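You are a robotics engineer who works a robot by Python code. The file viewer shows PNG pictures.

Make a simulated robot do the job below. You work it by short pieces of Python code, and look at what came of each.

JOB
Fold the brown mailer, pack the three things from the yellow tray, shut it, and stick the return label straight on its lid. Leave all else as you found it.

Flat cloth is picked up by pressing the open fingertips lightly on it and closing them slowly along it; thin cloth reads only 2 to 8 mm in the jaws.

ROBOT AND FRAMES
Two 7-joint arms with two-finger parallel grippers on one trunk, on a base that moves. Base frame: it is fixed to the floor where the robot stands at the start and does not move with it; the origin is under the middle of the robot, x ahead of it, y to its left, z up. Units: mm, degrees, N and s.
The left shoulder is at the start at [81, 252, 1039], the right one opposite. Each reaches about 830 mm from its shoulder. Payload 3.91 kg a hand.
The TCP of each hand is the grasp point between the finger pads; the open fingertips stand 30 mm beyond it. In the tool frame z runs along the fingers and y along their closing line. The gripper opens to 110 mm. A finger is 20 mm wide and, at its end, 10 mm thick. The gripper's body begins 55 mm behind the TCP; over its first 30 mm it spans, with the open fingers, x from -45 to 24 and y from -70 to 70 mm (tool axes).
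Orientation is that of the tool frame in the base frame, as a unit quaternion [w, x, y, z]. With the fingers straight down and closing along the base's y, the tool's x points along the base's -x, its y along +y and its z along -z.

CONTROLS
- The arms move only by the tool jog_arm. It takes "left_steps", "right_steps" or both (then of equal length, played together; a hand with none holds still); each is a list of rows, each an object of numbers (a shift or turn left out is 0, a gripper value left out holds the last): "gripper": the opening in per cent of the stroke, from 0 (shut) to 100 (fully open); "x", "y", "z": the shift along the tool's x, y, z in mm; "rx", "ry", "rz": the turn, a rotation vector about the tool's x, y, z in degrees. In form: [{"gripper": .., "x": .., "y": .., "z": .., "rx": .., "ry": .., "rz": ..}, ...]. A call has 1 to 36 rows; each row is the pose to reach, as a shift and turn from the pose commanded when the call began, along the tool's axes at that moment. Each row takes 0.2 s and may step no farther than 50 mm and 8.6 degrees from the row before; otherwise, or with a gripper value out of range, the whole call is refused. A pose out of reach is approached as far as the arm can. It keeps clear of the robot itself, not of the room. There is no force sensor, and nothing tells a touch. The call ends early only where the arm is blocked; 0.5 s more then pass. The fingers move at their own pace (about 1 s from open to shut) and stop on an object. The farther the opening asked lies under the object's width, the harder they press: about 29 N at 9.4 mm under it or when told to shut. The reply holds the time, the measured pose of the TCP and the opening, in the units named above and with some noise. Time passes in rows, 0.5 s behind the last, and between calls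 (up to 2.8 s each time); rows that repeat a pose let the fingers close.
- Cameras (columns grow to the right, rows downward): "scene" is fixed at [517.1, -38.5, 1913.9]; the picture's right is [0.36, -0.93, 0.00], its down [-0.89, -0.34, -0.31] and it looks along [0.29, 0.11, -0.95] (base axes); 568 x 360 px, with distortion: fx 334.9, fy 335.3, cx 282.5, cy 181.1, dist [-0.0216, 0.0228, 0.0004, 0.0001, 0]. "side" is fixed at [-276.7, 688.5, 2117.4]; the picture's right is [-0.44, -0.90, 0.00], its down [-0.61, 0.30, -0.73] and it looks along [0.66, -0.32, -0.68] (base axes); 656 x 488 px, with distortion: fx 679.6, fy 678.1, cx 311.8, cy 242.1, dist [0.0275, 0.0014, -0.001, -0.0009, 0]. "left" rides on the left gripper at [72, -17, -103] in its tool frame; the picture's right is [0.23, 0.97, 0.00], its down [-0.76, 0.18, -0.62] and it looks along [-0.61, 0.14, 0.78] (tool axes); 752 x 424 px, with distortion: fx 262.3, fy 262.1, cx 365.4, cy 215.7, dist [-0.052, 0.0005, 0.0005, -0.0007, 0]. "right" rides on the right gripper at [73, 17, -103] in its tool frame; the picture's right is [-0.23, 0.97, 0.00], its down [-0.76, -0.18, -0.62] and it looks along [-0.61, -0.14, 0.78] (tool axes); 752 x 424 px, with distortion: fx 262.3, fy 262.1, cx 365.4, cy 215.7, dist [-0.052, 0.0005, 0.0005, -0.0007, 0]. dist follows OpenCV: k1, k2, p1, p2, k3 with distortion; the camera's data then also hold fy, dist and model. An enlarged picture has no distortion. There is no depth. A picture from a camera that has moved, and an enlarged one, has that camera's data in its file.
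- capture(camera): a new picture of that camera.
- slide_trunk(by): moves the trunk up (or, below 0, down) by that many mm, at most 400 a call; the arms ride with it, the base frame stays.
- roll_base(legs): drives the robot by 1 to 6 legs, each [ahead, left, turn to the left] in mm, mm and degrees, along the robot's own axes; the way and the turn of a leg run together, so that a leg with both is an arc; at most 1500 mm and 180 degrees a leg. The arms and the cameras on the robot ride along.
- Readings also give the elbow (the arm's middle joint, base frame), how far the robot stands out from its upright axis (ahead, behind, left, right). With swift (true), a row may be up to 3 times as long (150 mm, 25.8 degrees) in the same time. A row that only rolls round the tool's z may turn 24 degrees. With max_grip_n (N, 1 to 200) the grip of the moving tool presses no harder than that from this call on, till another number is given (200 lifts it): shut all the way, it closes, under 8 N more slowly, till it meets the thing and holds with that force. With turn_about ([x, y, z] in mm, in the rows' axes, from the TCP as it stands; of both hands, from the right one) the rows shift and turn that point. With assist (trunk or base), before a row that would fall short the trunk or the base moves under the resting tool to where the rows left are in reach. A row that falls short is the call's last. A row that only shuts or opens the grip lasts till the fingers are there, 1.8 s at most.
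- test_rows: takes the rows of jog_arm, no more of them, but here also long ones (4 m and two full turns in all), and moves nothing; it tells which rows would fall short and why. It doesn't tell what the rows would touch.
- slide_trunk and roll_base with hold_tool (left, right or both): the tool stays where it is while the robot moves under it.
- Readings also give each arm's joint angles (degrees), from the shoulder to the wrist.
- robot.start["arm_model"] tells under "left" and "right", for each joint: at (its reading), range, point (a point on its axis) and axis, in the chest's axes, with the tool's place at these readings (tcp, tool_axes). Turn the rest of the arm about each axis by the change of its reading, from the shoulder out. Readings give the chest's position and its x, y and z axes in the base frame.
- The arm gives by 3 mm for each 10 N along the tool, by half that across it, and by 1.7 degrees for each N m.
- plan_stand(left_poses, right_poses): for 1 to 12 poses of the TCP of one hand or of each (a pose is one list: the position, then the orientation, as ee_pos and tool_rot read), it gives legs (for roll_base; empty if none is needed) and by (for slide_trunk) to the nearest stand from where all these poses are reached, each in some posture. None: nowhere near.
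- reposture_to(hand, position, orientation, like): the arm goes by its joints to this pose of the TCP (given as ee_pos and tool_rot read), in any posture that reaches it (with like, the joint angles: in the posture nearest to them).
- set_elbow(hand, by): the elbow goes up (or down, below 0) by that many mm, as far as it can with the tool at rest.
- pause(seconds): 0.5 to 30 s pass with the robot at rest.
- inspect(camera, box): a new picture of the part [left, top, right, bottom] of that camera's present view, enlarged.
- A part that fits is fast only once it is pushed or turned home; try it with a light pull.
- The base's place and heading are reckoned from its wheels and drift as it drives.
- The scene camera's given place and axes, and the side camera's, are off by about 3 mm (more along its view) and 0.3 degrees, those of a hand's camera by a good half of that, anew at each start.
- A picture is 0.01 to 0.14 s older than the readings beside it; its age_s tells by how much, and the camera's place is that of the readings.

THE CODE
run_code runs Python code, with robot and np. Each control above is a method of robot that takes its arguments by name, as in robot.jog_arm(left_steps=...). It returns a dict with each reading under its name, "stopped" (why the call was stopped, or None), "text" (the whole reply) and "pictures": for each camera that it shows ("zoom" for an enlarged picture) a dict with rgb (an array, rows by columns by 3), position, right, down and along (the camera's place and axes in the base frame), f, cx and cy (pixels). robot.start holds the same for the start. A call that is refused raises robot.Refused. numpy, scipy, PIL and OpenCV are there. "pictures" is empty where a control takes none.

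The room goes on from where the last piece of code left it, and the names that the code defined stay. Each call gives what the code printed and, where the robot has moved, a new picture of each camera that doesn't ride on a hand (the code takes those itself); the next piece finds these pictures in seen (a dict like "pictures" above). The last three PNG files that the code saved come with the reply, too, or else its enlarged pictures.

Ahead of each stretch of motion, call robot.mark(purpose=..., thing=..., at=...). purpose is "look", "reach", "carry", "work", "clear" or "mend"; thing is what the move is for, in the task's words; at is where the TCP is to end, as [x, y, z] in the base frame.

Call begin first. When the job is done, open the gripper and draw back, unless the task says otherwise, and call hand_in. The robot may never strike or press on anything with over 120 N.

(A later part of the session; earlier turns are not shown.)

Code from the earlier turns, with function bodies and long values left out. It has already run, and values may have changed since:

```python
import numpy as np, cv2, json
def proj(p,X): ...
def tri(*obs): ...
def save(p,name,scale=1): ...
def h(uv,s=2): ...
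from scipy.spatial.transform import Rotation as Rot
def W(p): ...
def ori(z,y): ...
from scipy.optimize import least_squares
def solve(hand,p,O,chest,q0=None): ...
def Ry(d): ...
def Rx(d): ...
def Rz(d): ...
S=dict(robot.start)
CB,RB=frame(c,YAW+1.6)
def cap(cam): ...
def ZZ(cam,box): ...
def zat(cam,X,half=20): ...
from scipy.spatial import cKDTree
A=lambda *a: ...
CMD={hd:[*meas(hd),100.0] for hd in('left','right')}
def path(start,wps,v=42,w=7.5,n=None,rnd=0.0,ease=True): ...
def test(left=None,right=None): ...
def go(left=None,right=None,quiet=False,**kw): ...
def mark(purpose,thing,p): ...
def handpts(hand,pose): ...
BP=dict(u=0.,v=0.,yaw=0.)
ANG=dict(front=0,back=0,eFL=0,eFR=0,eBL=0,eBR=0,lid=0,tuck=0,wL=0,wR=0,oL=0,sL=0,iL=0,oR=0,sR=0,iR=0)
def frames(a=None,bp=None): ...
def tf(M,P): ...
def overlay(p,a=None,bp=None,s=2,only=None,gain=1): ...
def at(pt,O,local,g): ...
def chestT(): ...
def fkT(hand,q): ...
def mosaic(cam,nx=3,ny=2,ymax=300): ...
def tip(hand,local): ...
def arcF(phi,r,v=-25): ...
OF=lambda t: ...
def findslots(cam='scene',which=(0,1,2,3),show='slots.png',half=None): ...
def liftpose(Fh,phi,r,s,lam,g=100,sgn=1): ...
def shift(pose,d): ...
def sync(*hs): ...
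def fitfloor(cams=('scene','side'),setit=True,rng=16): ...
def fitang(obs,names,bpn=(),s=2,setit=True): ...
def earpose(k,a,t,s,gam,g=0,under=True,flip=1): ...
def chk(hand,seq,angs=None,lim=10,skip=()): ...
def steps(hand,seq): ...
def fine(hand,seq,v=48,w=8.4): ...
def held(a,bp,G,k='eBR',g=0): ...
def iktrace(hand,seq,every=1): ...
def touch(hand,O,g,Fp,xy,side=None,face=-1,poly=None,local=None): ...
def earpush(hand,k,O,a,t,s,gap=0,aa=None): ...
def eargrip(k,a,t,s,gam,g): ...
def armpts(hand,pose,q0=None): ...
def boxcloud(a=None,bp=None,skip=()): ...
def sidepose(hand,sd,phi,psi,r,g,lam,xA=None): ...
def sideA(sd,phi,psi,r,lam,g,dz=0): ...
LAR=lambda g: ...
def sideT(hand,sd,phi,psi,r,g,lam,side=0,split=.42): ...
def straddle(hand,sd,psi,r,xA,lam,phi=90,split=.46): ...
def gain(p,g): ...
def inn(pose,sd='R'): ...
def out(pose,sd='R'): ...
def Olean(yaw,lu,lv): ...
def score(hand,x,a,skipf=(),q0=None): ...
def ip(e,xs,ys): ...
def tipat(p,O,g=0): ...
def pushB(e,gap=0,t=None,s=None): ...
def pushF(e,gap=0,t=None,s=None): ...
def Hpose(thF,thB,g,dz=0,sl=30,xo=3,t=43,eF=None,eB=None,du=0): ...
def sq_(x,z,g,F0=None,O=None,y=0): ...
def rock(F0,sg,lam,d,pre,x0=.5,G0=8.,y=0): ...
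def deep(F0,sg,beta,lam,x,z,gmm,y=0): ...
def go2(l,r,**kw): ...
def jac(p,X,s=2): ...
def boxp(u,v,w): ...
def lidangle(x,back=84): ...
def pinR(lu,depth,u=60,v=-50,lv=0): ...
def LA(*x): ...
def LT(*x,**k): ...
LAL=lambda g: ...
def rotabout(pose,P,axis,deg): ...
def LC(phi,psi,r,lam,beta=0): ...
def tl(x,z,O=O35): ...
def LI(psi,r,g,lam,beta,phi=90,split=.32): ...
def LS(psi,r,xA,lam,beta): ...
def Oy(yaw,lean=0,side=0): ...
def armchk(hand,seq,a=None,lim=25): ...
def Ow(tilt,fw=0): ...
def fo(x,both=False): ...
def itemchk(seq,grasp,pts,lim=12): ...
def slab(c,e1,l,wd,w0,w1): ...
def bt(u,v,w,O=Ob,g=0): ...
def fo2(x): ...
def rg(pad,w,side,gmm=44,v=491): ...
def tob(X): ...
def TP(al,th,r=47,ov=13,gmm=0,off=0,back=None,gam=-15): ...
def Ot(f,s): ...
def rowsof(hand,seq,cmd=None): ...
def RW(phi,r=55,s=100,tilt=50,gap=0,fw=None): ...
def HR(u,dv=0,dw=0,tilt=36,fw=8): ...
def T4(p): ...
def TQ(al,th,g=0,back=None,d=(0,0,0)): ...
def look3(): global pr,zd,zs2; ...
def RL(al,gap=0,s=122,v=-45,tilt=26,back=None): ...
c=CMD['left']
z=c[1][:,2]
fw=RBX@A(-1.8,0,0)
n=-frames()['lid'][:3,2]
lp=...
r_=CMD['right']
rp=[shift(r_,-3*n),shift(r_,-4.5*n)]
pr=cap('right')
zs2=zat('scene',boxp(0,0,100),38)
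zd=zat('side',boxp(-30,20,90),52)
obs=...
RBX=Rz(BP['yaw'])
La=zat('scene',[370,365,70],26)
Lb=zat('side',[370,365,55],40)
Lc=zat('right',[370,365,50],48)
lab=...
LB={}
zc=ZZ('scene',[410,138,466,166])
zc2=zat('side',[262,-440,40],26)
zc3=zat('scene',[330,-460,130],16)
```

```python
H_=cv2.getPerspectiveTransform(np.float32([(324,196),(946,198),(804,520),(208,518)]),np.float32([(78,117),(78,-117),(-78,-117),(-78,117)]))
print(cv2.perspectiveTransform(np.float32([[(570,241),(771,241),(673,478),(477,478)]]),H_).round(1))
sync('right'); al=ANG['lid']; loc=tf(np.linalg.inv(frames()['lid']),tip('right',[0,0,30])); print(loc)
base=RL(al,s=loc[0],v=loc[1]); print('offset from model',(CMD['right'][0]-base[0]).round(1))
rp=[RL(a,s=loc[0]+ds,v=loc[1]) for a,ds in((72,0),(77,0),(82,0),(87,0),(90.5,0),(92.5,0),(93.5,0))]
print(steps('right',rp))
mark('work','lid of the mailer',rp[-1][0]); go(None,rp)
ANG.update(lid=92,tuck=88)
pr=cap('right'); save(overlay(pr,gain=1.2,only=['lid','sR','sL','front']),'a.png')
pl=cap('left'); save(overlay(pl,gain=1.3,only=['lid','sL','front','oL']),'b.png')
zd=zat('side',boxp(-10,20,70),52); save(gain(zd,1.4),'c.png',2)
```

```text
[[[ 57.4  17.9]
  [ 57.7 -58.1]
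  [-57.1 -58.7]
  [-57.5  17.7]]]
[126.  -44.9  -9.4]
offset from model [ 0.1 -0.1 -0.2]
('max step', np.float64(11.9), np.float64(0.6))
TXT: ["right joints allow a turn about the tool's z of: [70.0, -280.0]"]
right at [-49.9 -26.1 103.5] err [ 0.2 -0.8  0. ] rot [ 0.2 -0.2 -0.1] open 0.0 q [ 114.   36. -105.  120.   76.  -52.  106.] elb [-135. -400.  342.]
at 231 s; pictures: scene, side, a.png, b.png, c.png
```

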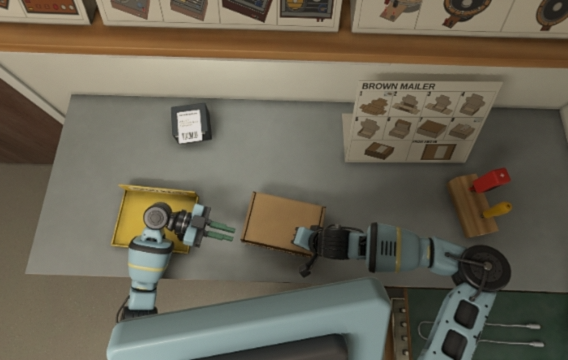

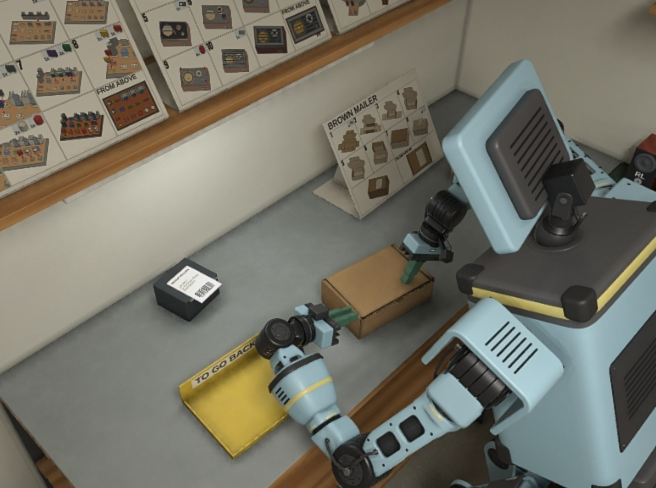

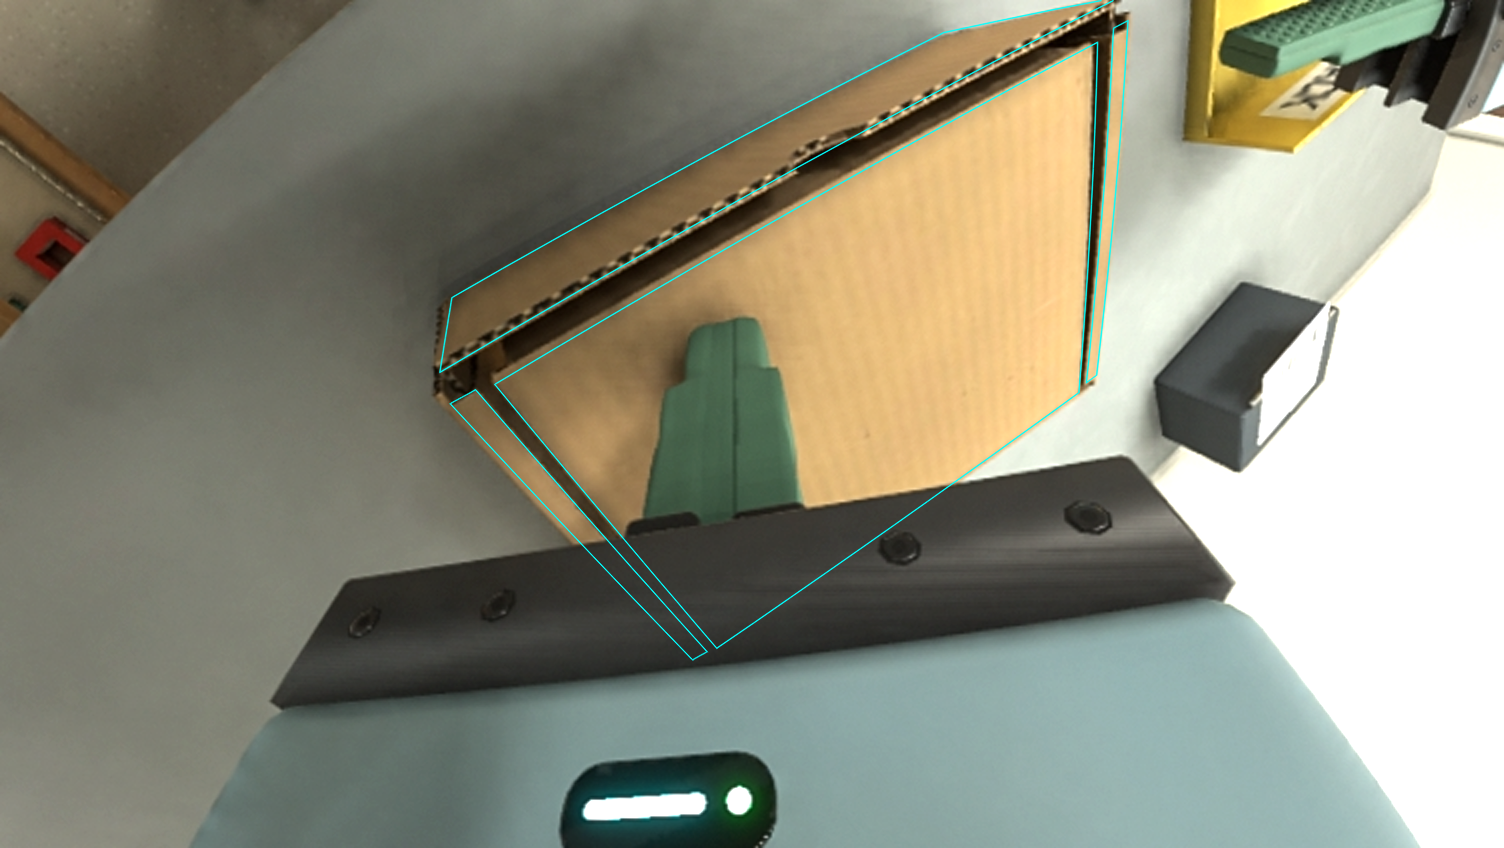

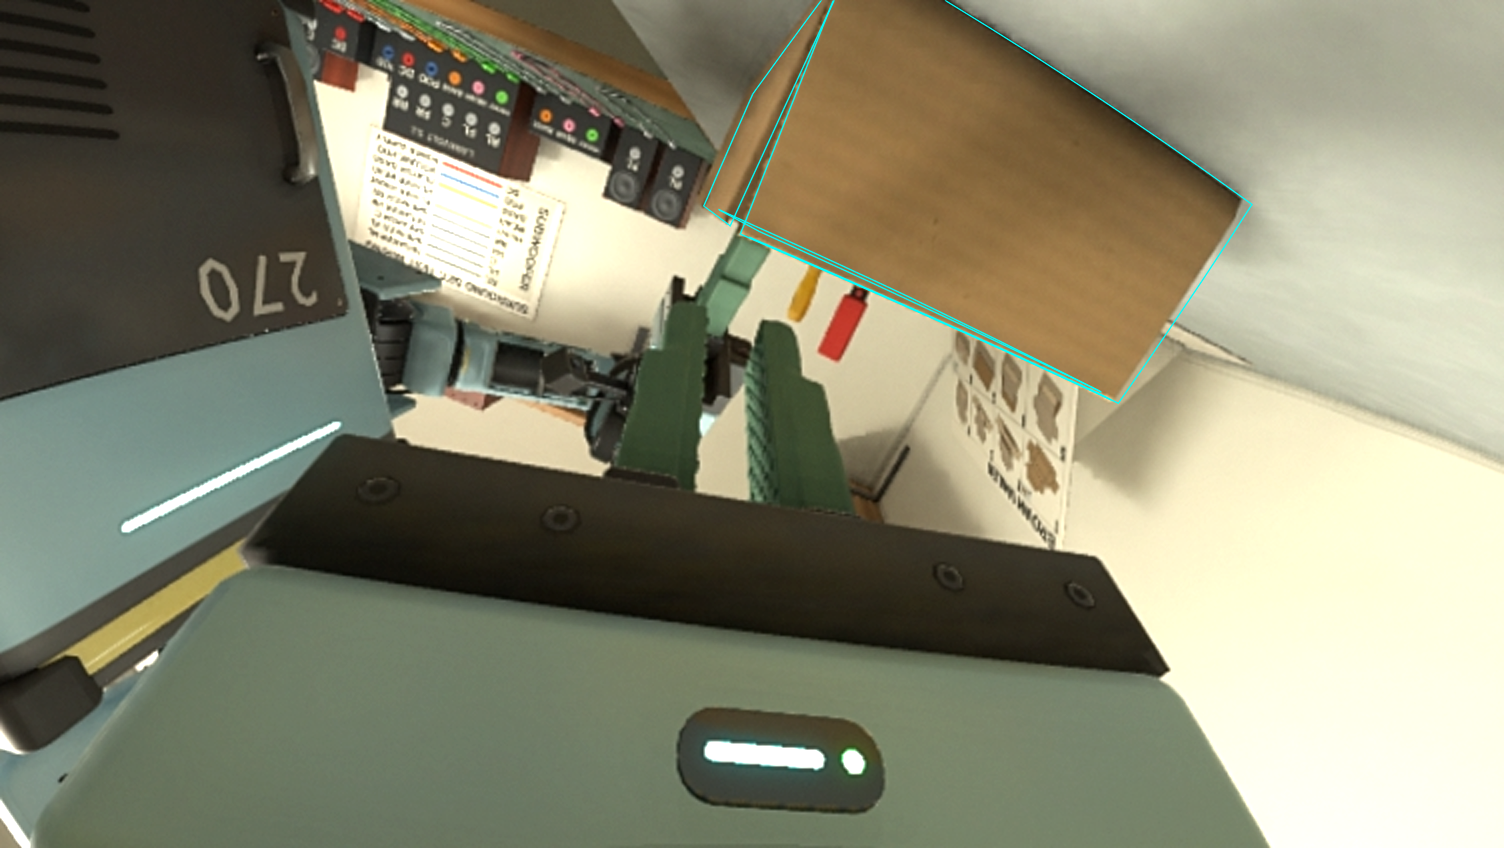

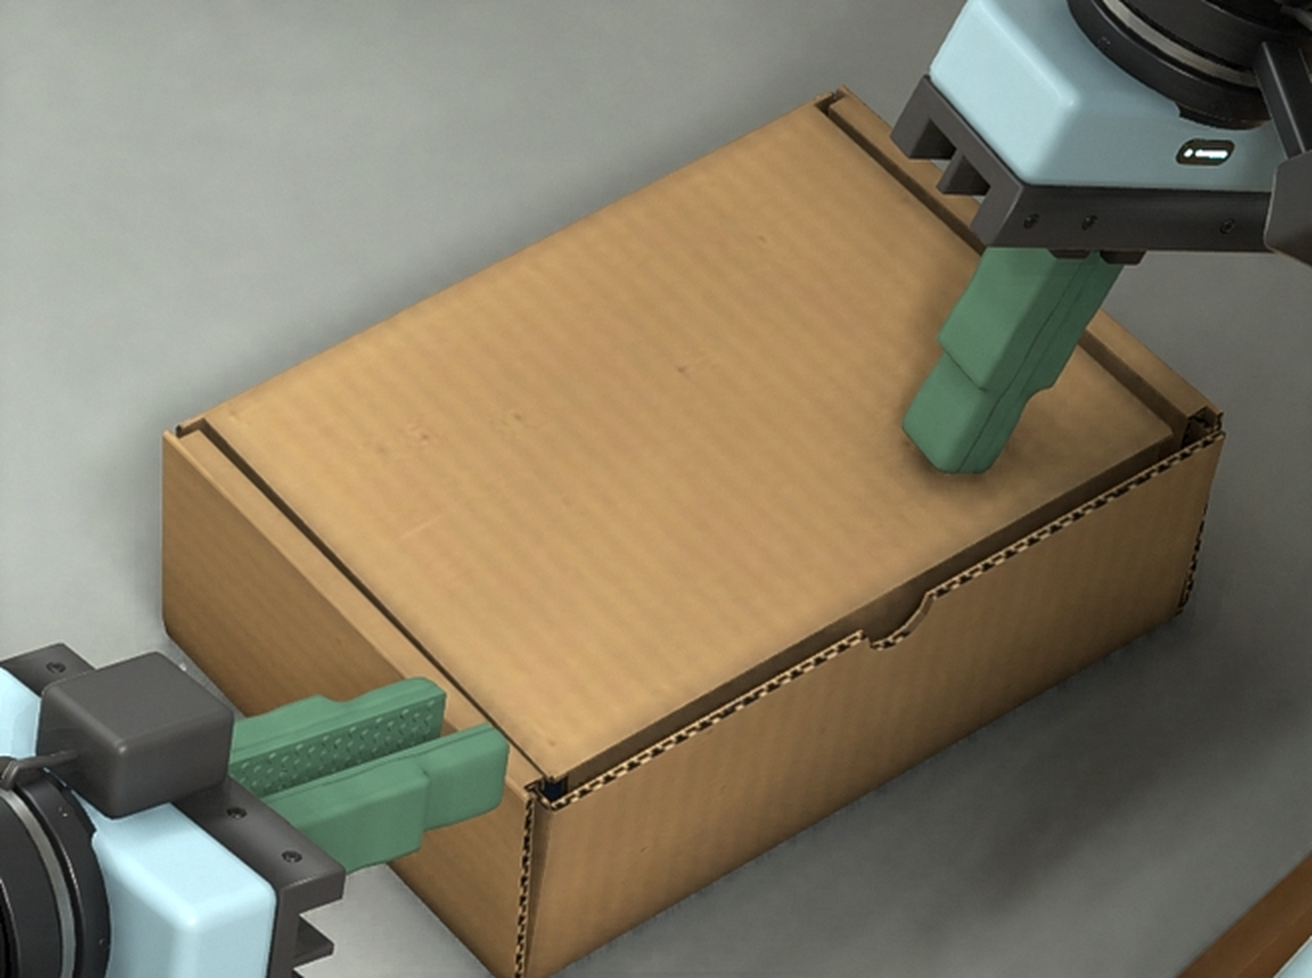

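```python
c=CMD['right']; rp=[shift(c,A(0,0,-2)),shift(c,A(0,0,-3.5))]
mark('work','lid of the mailer',rp[-1][0]); go(None,rp)
Or=c[1]; rwait=tipat(boxp(40,-105,135),Or)
rp=path(CMD['right'],[shift(c,A(0,0,20)),rwait],rnd=.5,v=30)
mark('clear','lid of the mailer',rwait[0]); go(None,rp)
pr=cap('right'); save(overlay(pr,gain=1.2,only=['lid','sR','sL','front']),'a.png')
zs2=zat('scene',boxp(0,0,70),38); save(gain(zs2,1.5),'b.png',2)
zd=zat('side',boxp(-10,20,70),52); save(gain(zd,1.4),'c.png',2)
```

```text
TXT: ["right joints allow a turn about the tool's z of: [70.0, -290.0]"]
right at [-50.7 -25.6 102.9] err [-0.6 -0.4  2.9] rot [ 0.2 -0.2 -0. ] open 0.0 q [ 114.   36. -105.  120.   76.  -52.  106.] elb [-135. -400.  342.]
TXT: ["right joints allow a turn about the tool's z of: [90.0, -250.0]"]
right at [  25.7 -100.5  160.2] err [ 0.2 -0.5 -1.8] rot [ 0.3  0.1 -0.1] open 0.0 q [118.  45. -99. 109.  96. -58.  80.] elb [-164. -435.  368.]
at 233 s; pictures: scene, side, a.png, b.png, c.png
```

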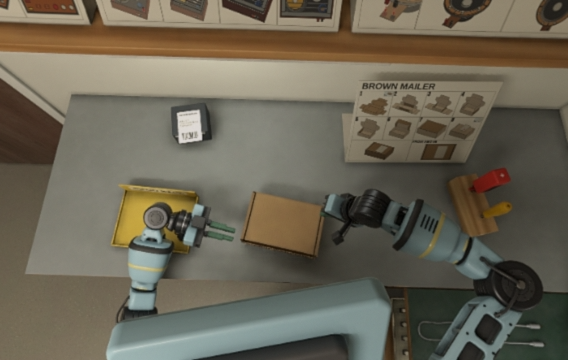

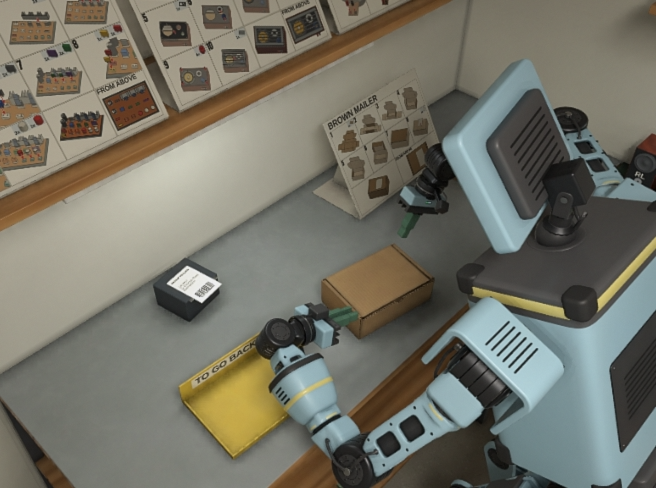

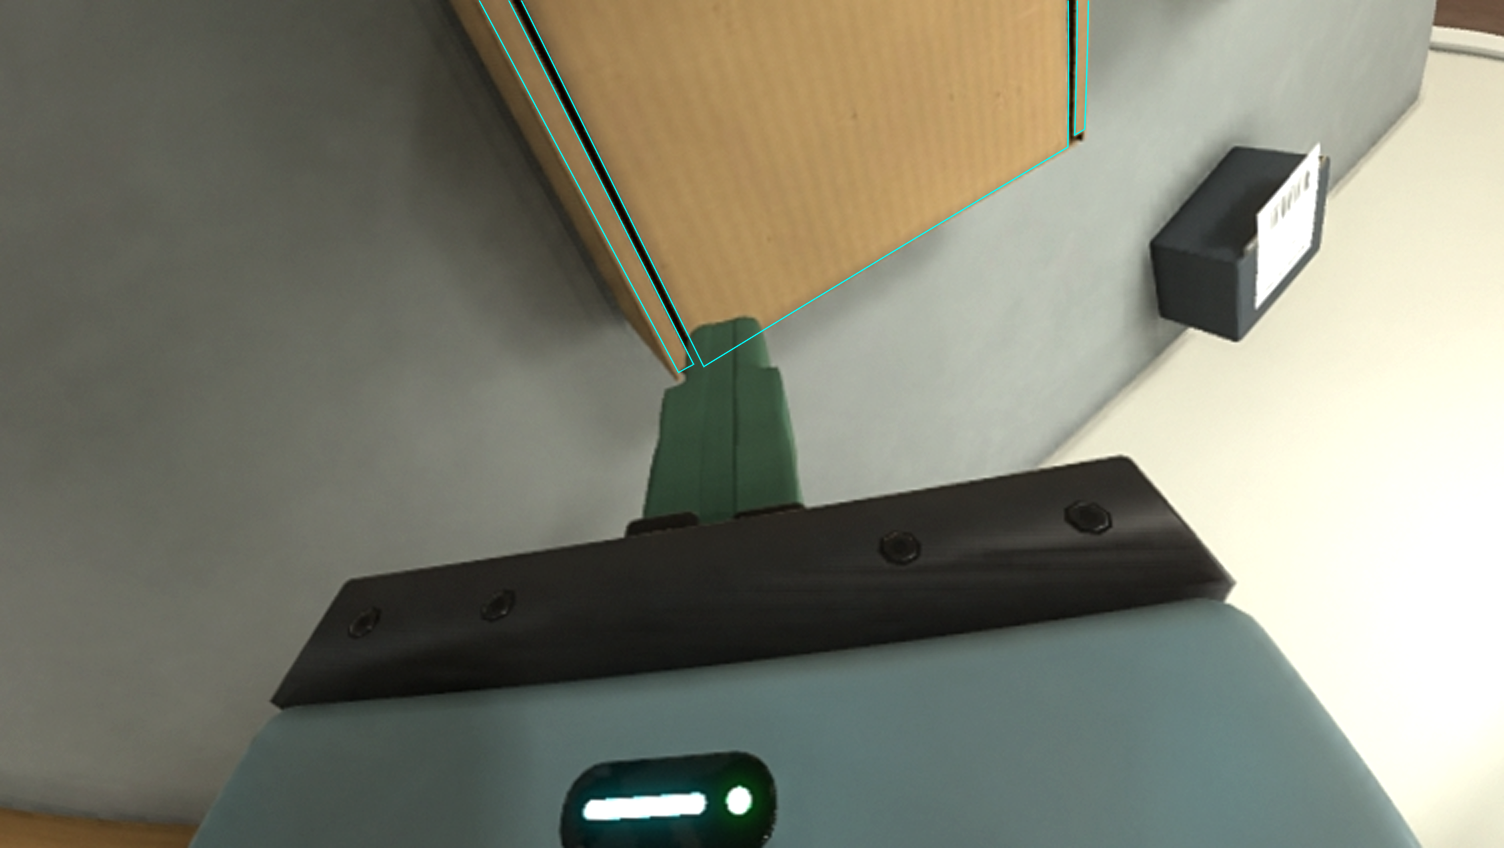

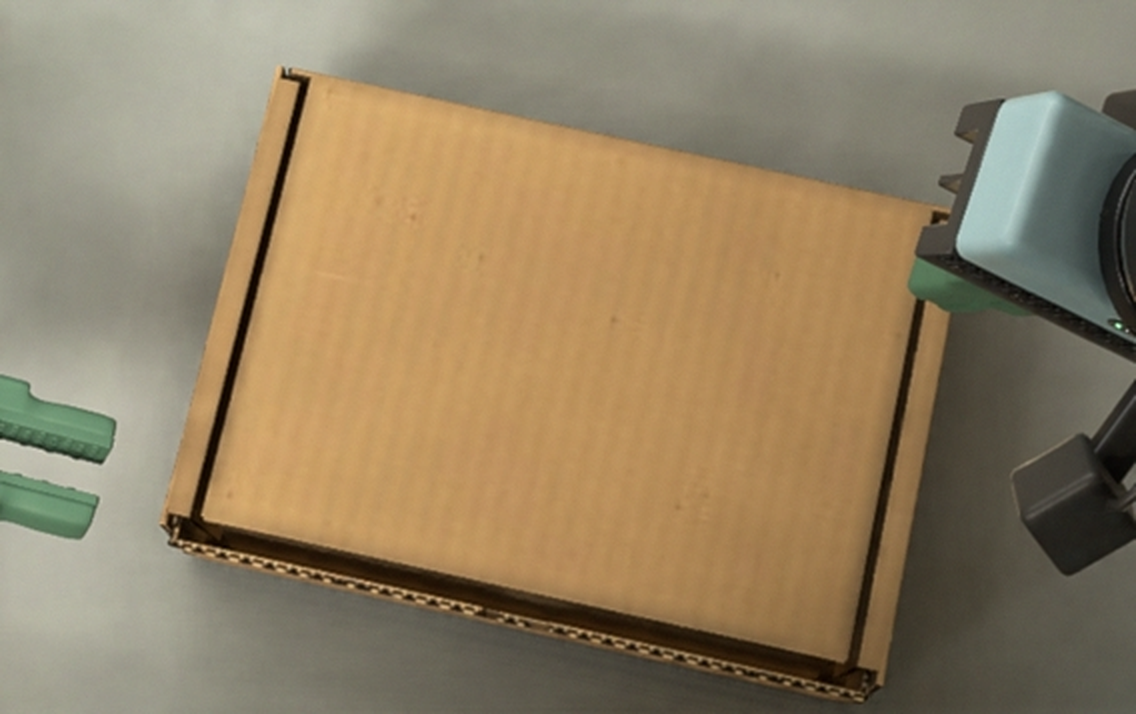

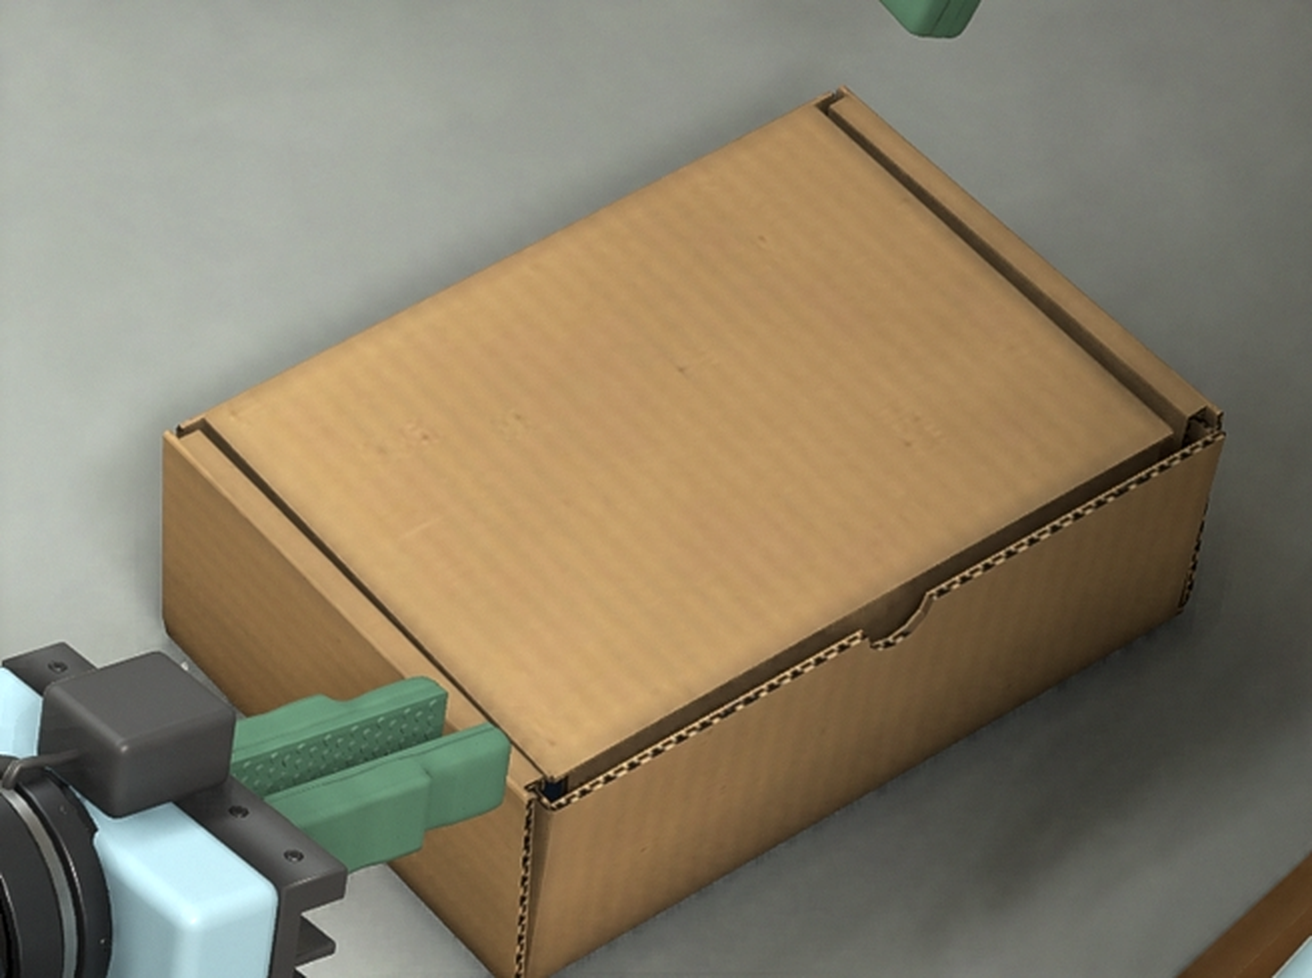

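```python
obs=[(zs2,(203,516),'lid',(149.7,105,-1)),(zs2,(847,661),'lid',(149.7,-105,-1)),(zs2,(311,77),'lid',(0,105,-1)),(zs2,(175,541),'front',(76.7,-112.7)),(zs2,(864,696),'front',(76.7,112.7)),
(zd,(551,777),'lid',(149.7,105,-1)),(zd,(1172,432),'lid',(149.7,-105,-1)),(zd,(203,421),'lid',(0,105,-1)),(zd,(816,101),'lid',(0,-105,-1)),(zd,(548,804),'front',(76.7,-112.7)),(zd,(1222,434),'front',(76.7,112.7)),(zd,(165,630),'floor',(76.7,116.8)),(pr,(1069,146),'lid',(0,105,-1))]
fitang(obs,['front','back','lid'],['u','v','yaw']); RBX=Rz(BP['yaw']); YB=BP['yaw']
print(tob(tf(frames()['lid'],(149.7,0,-1.25))),tob(tf(frames()['lid'],(0,0,-1.25))))
eA=(LB['BR']+LB['BL']-LB['FR']-LB['FL']); YL=np.degrees(np.arctan2(eA[1],eA[0])); print('label yaw',YL)
LF=(LB['FR']+LB['FL'])/2
def Hrel(rel,cam):
    """tool axes in the label's frame (x along the label away from the barcode end, z up); cam=+1: camera on the left"""
    z=Rz(rel)@A(1,0,0); y=A(0,0,cam); return ori(z,y)
def lpose(front,yaw,pitch,rel,cam,depth=17,dz=0,gmm=0,side=0):
    R=Rz(yaw)@Ry(pitch); return at(np.array(front)+R@A(depth,side,dz),R@Hrel(rel,cam),[0,0,30],gmm/1.1)
for cam in(1,-1): print(cam,Hrel(0,cam)[:,0])
def q4(O):
    q=Rot.from_matrix(RB@O).as_quat(); return [float(q[3]),float(q[0]),float(q[1]),float(q[2])]
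for rel in(0,-15,-30):
  for cam in(1,-1):
    pk=lpose(LF,YL,14,rel,cam); pp=lpose(boxp(-56,-20,76+20),YB,10,rel,cam)
    out_=[]
    for x in(pk,pp):
        r=robot.plan_stand(left_poses=[[float(v) for v in W(x[0])]+q4(x[1])]); out_.append((r.get('legs'),r.get('by')))
    print(rel,cam,'wrist pick',(pk[0]-190*pk[1][:,2]).round(),'place',(pp[0]-190*pp[1][:,2]).round(),out_)
```

```text
{'front': 85.7, 'back': 89.9, 'lid': 92.0, 'u': 8.4, 'v': 23.5, 'yaw': -10.7} res mm [-0.1 -0.2 -0.4 -0.2  1.  -1.1 -1.5 -0.9  0.3 -0.2  0.2  0.2  0.8  0.   0.2 -2.1 -0.6  0.4  1.1  0.4  0.3 -0.6  0.  -0.1  0.2 -1.5]
[-72.8  -0.   71.7] [76.8  0.  76.7]
label yaw 10.70028200930752
1 [0. 1. 0.]
-1 [ 0. -1.  0.]
0 1 wrist pick [ 78. 303. 120.] place [-247.   51.  131.] [([], -100.0), ([], 0.0)]
0 -1 wrist pick [ 78. 303. 120.] place [-247.   51.  131.] [([], -100.0), ([[0.0, -75.0, 0.0]], 0.0)]
-15 1 wrist pick [ 74. 360. 118.] place [-229.  106.  130.] [([], -100.0), ([], 0.0)]
-15 -1 wrist pick [ 74. 360. 118.] place [-229.  106.  130.] [([], -100.0), ([], -100.0)]
-30 1 wrist pick [ 85. 416. 113.] place [-198.  154.  126.] [([], -100.0), ([], 0.0)]
-30 -1 wrist pick [ 85. 416. 113.] place [-198.  154.  126.] [([], -100.0), ([], 0.0)]
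at 233 s; pictures: scene, side
```

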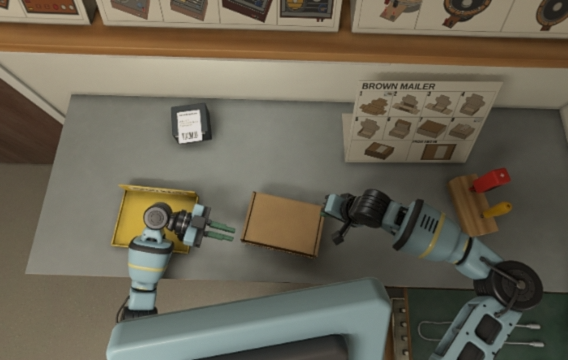

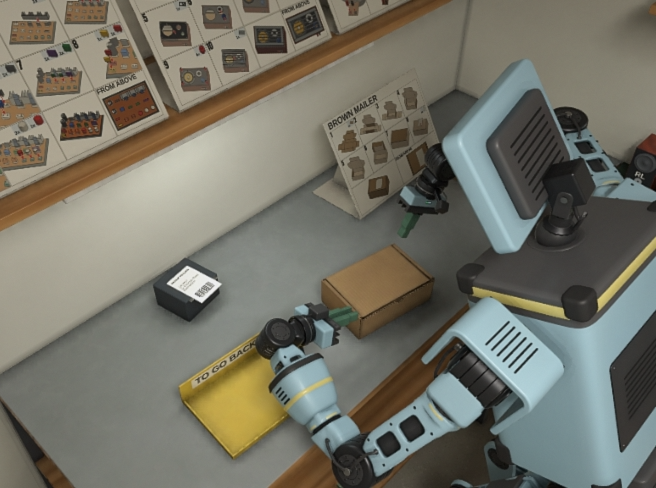

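```python
def seg(a,b,n): return np.linspace(np.array(a,float),np.array(b,float),n)
SIGN=np.vstack([seg((103.5,310,w),(119,560,w),80) for w in(58,45,30,15)])
RIM=np.vstack([seg((103,312,9),(-88,324,9),50),seg((-88,324,9),(-74,572,9),60),seg((-74,572,9),(117,560,9),50)])
RL_=Rz(YL); DISP=np.array([LF+RL_@A(a,b,0)+A(0,0,z) for a in np.linspace(33,140,20) for b in np.linspace(-60,60,25) for z in(-1,-15,-30,-45,-60)]+[LF+RL_@A(24,b,-1) for b in np.linspace(-50,50,30)]+[LF+RL_@A(24,b,-4) for b in np.linspace(-50,50,30)])
def envchk(seq,lim=25,hand='left'):
    q=np.array(S[hand+'_joint angles']); out=[]
    for i,x in enumerate(seq):
        f,b=handpts(hand,x); t=cKDTree(np.vstack([f,b])); c={k:round(float(t.query(P)[0].min())) for k,P in(('sign',SIGN),('rim',RIM),('disp',DISP))}; c['table']=round(float(min(f[:,2].min(),b[:,2].min())+3))
        q,n,pts=solve(hand,x[0],x[1],chestT(),q); wr=x[0]-190*x[1][:,2]; tt=np.linspace(0,1,20); C=wr+np.outer(tt,pts[3]-wr); r=np.interp(tt,[0,.25,.45,1],[48,50,64,55])
        c['arm']=round(float((np.linalg.norm(np.vstack([SIGN,RIM])[:,None]-C[None],axis=2)-r).min()))
        c={k:v for k,v in c.items() if v<lim}
        if c: out.append((i,c))
    return out
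REL=-28; LF2=LF+A(1,-1,-3)
GL=lpose(LF2,YL,17,REL,1,depth=14,gmm=30); z=GL[1][:,2]
preL=shift(GL,-36*z+A(0,0,8))
sync('left'); c=CMD['left']
rr=Rot.from_matrix(preL[1]@c[1].T).as_rotvec(); print(np.degrees(np.linalg.norm(rr)))
def Of_(f): return Rot.from_rotvec(rr*f).as_matrix()@c[1]
lp=path(c,[tipat(A(5,205,150),Of_(.18),16),tipat(A(130,285,165),Of_(.55),24),tipat(A(232,348,128),Of_(.92),27),preL],rnd=.8,v=42,w=8)
print(len(lp),steps('left',lp)); print(envchk(lp+[GL])); chk('left',lp,lim=20); iktrace('left',lp+[GL],2); test(lp+[GL],None)
```

```text
100.05230293508572
15 ('max step', np.float64(29.4), np.float64(7.5))
[(13, {'sign': 20}), (14, {'sign': 7}), (15, {'sign': 15, 'disp': 7, 'arm': 20})]
   0 [ 44.  32. -12.  98. 109. -89. -61.] 0.0 [-286.  449.   92.]
   2 [ 49.  40. -14. 101. 105. -82. -63.] 0.0 [-275.  486.  127.]
   4 [ 53.  43. -15. 100.  99. -76. -69.] 0.0 [-266.  501.  148.]
   6 [ 56.  45. -16.  97.  90. -70. -75.] 0.0 [-259.  507.  161.]
   8 [ 56.  44. -17.  95.  80. -60. -81.] 0.0 [-258.  505.  160.]
   10 [ 55.  42. -18.  92.  70. -49. -86.] 0.0 [-259.  496.  149.]
   12 [ 53.  38. -20.  86.  60. -34. -93.] 0.0 [-257.  478.  132.]
   14 [ 53.  36. -23.  79.  57. -23. -98.] 0.0 [-254.  465.  122.]
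   15 [  60.   33.  -31.   68.   66.  -18. -106.] 0.0 [-222.  449.  136.]
test: every row is in reach
at 233 s; pictures: scene, side
```

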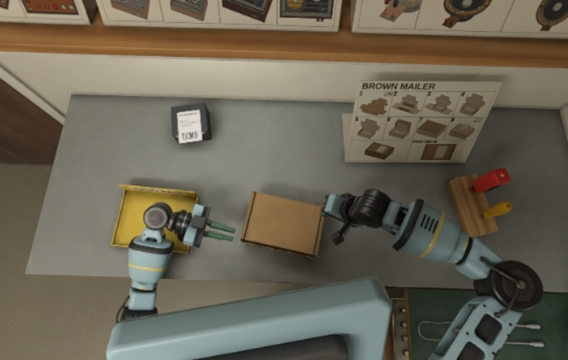

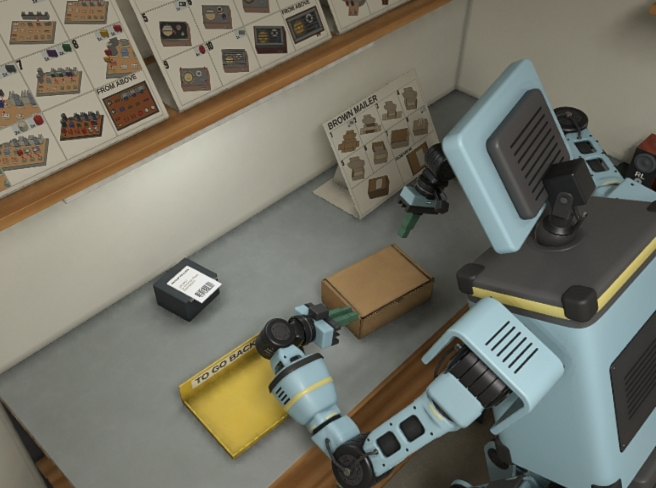

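```python
GL=lpose(LF2+A(0,0,4),YL,18,REL,1,depth=14,gmm=30); z=GL[1][:,2]
preL=shift(GL,-33*z+A(0,0,6)); rr=Rot.from_matrix(preL[1]@c[1].T).as_rotvec()
lp=path(c,[tipat(A(5,205,150),Of_(.18),16),tipat(A(135,285,168),Of_(.55),24),tipat(A(240,347,132),Of_(.93),27),preL],rnd=.8,v=42,w=8)
print(len(lp),steps('left',lp),envchk(lp+[GL]))
mark('reach','return label on its dispenser',GL[0]); go(lp,None)
pl=cap('left'); im=cv2.resize(pl['rgb'],None,fx=2,fy=2,interpolation=cv2.INTER_CUBIC)
for k,X in LB.items():
    q=(proj(pl,X)+.5)*2-.5; cv2.circle(im,(int(q[0]),int(q[1])),3,(255,0,255),-1)
save(im,'a.png')
zl=zat('left',LF+A(20,0,0),110); save(zl,'b.png',2)
```

```text
15 ('max step', np.float64(29.8), np.float64(7.5)) [(14, {'sign': 11}), (15, {'sign': 21, 'disp': 11})]
TXT: ["left joints allow a turn about the tool's z of: [260.0, -250.0]"]
left at [225.1 360.7  91.9] err [-2.8  0.3  1.1] rot [-0.  -0.1 -0.1] open 29.9 q [  51.   27.  -10.   80.   55.  -33. -108.] elb [-256.  426.   98.]
at 237 s; pictures: scene, side, a.png, b.png
```

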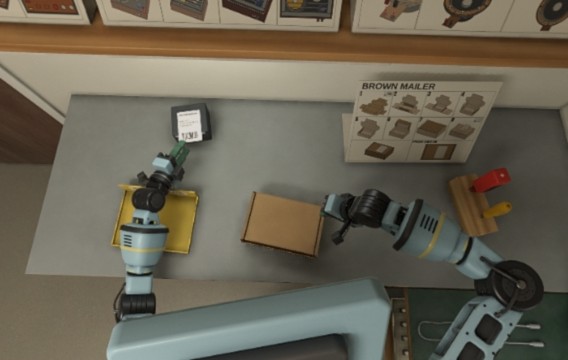

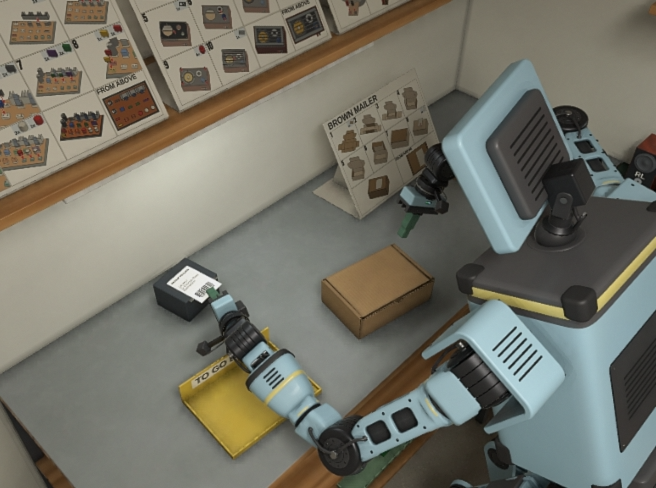

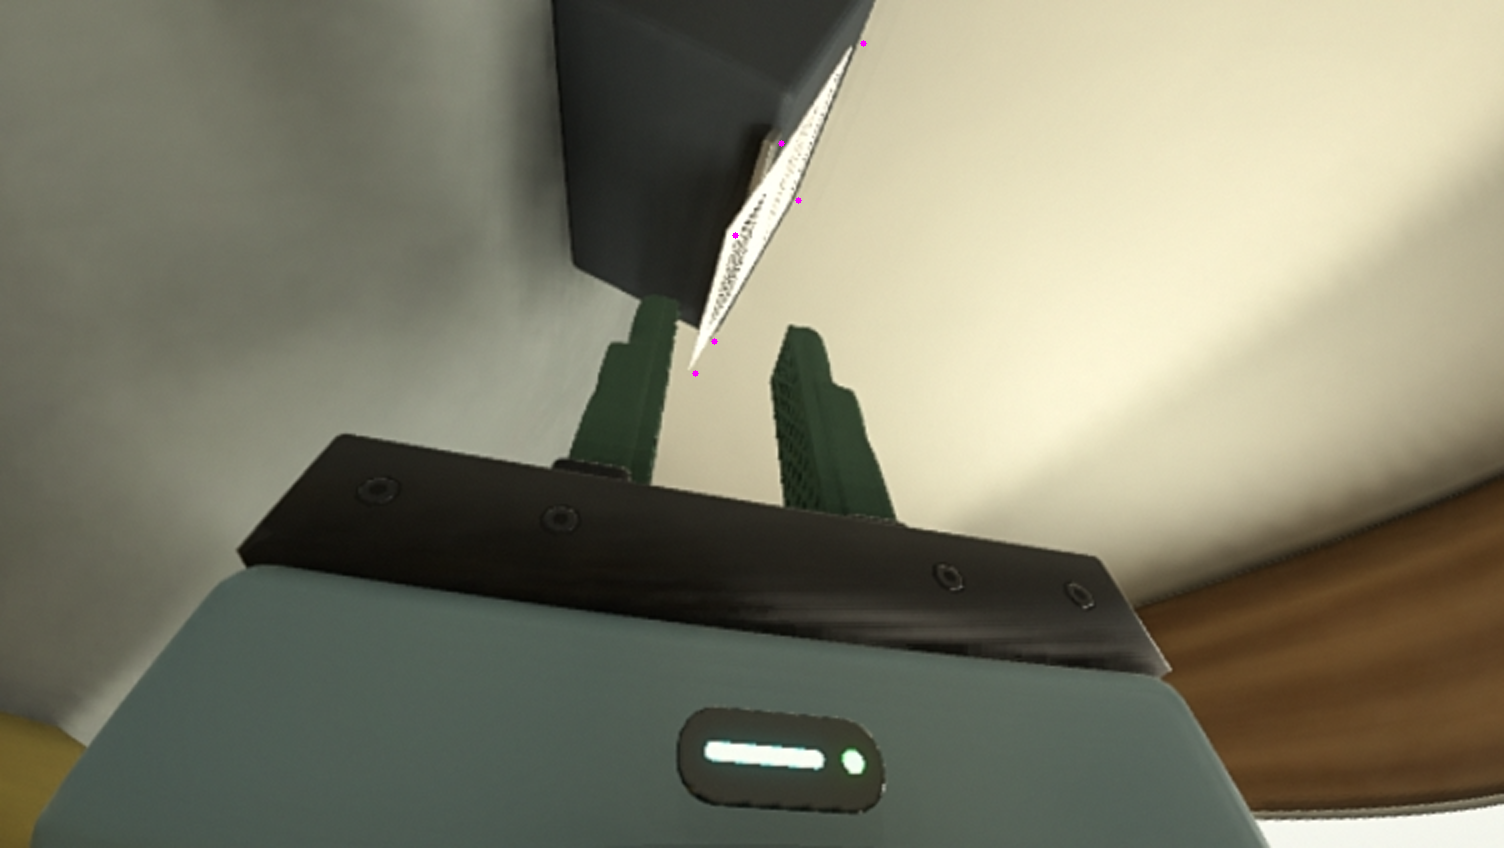

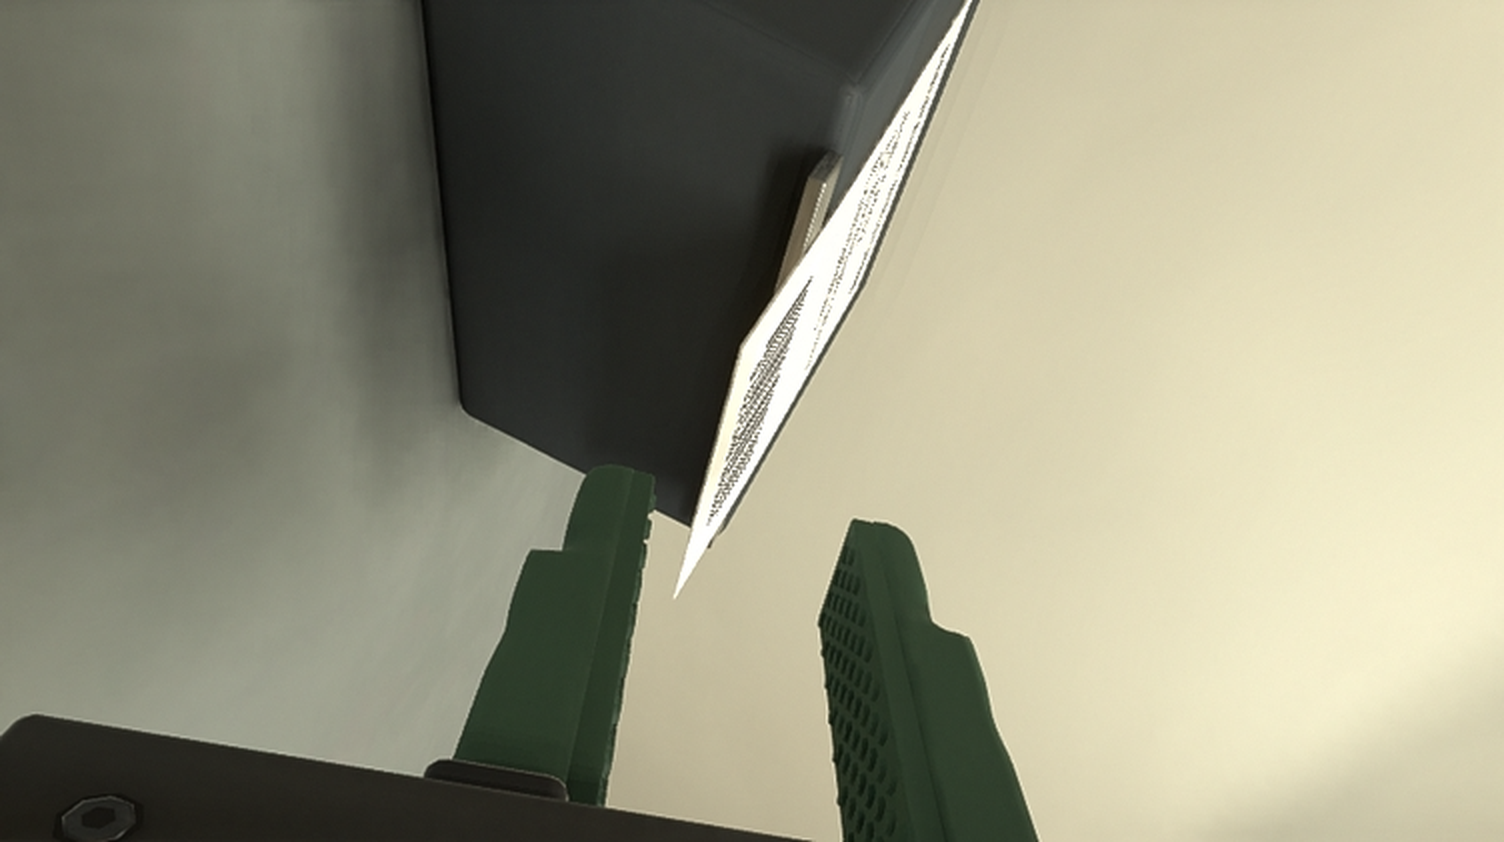

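```python
LR={'FL':(0,38),'FR':(0,-38),'BL':(114,38),'BR':(114,-38)}
ob=[(zl,'FL',(741,347)),(zl,'FR',(675,598)),(pl,'BL',(852,46))]
def f_(x): return np.concatenate([(proj(p,LF+x+RL_@A(*LR[k],0))-np.array(h(uv)))*np.linalg.norm(LF-p['position'])/p['f'] for p,k,uv in ob]+[x[:2]*.15])
r=least_squares(f_,[0,0,0]); print(r.x.round(1),r.fun.round(1)); LF3=LF+r.x
sync('left')
GL=lpose(LF3+A(0,0,3),YL,16,REL,1,depth=15.5,gmm=26)
f,b=handpts('left',GL); Q=(f-LF3)@RL_; print('finger max depth lower',Q[Q[:,2]<0,0].max().round(1),'upper',Q[Q[:,2]>0,0].max().round(1), envchk([GL]))
for nm,x in(('now',CMD['left']),('G',GL)):
    print(nm,[((x[0]+x[1]@A(sx,sy*x[2]*.55,30)-LF3)@RL_).round(1).tolist() for sy in(-1,1) for sx in(-10,10)])
```

```text
[ 2.9 -2.6 -2.8] [ 0.1  0.4 -0.1 -0.1 -0.1 -0.5  0.4 -0.4]
finger max depth lower 15.8 upper 25.8 [(0, {'sign': 16, 'disp': 8, 'arm': 19})]
now [[-27.8, 9.3, 2.8], [-18.9, 27.0, -0.2], [-18.5, 9.4, 31.3], [-9.6, 27.0, 28.4]]
G [[6.8, -8.8, -12.5], [15.8, 8.8, -15.1], [14.0, -8.8, 12.5], [23.0, 8.8, 9.9]]
at 237 s; pictures: none, as the robot has not moved
```

```python
GL=lpose(LF3+A(0,0,4.5),YL,16,REL,1,depth=15.5,gmm=24); z=GL[1][:,2]
m1=lpose(LF3+A(0,0,2),YL,17.5,REL,1,depth=15.5,gmm=29); m1=shift(m1,-26*m1[1][:,2])
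lp=[m1,shift(lpose(LF3+A(0,0,3),YL,16.5,REL,1,depth=15.5,gmm=26),-11*z),GL,(GL[0],GL[1],0)]
print(steps('left',lp),envchk(lp))
for x in lp: print([((x[0]+x[1]@A(sx,-x[2]*.55,30)-LF3)@RL_).round(1).tolist() for sx in(-10,10)])
```

```text
('max step', np.float64(17.4), np.float64(1.0)) [(0, {'sign': 8}), (1, {'sign': 17, 'disp': 13}), (2, {'sign': 17, 'disp': 9, 'arm': 20}), (3, {'sign': 17, 'disp': 1, 'arm': 20})]
[[-15.9, 3.4, -8.2], [-7.0, 21.0, -11.0]]
[[-2.7, -3.7, -9.9], [6.3, 14.0, -12.5]]
[[7.1, -8.8, -10.0], [16.1, 8.8, -12.6]]
[[10.4, -8.8, 1.5], [19.4, 8.8, -1.1]]
at 237 s; pictures: none, as the robot has not moved
```

```python
mark('reach','return label',GL[0]); go(lp,None,max_grip_n=18)
zl=zat('left',LF3+A(20,0,0),110); save(zl,'a.png',2)
Lb=zat('side',[330,355,70],42); save(Lb,'b.png',2)
Lc=zat('right',[320,350,60],45); save(gain(Lc,.9),'c.png',2)
```

```text
TXT: ["left joints allow a turn about the tool's z of: [270.0, -360.0]"]
left at [262.  350.9  83.3] err [0.8 1.9 7.6] rot [-1.   0.4  0.7] open 0.3 q [  57.   24.  -14.   68.   63.  -26. -118.] elb [-221.  410.  109.]
at 239 s; pictures: scene, side, a.png, b.png, c.png
```

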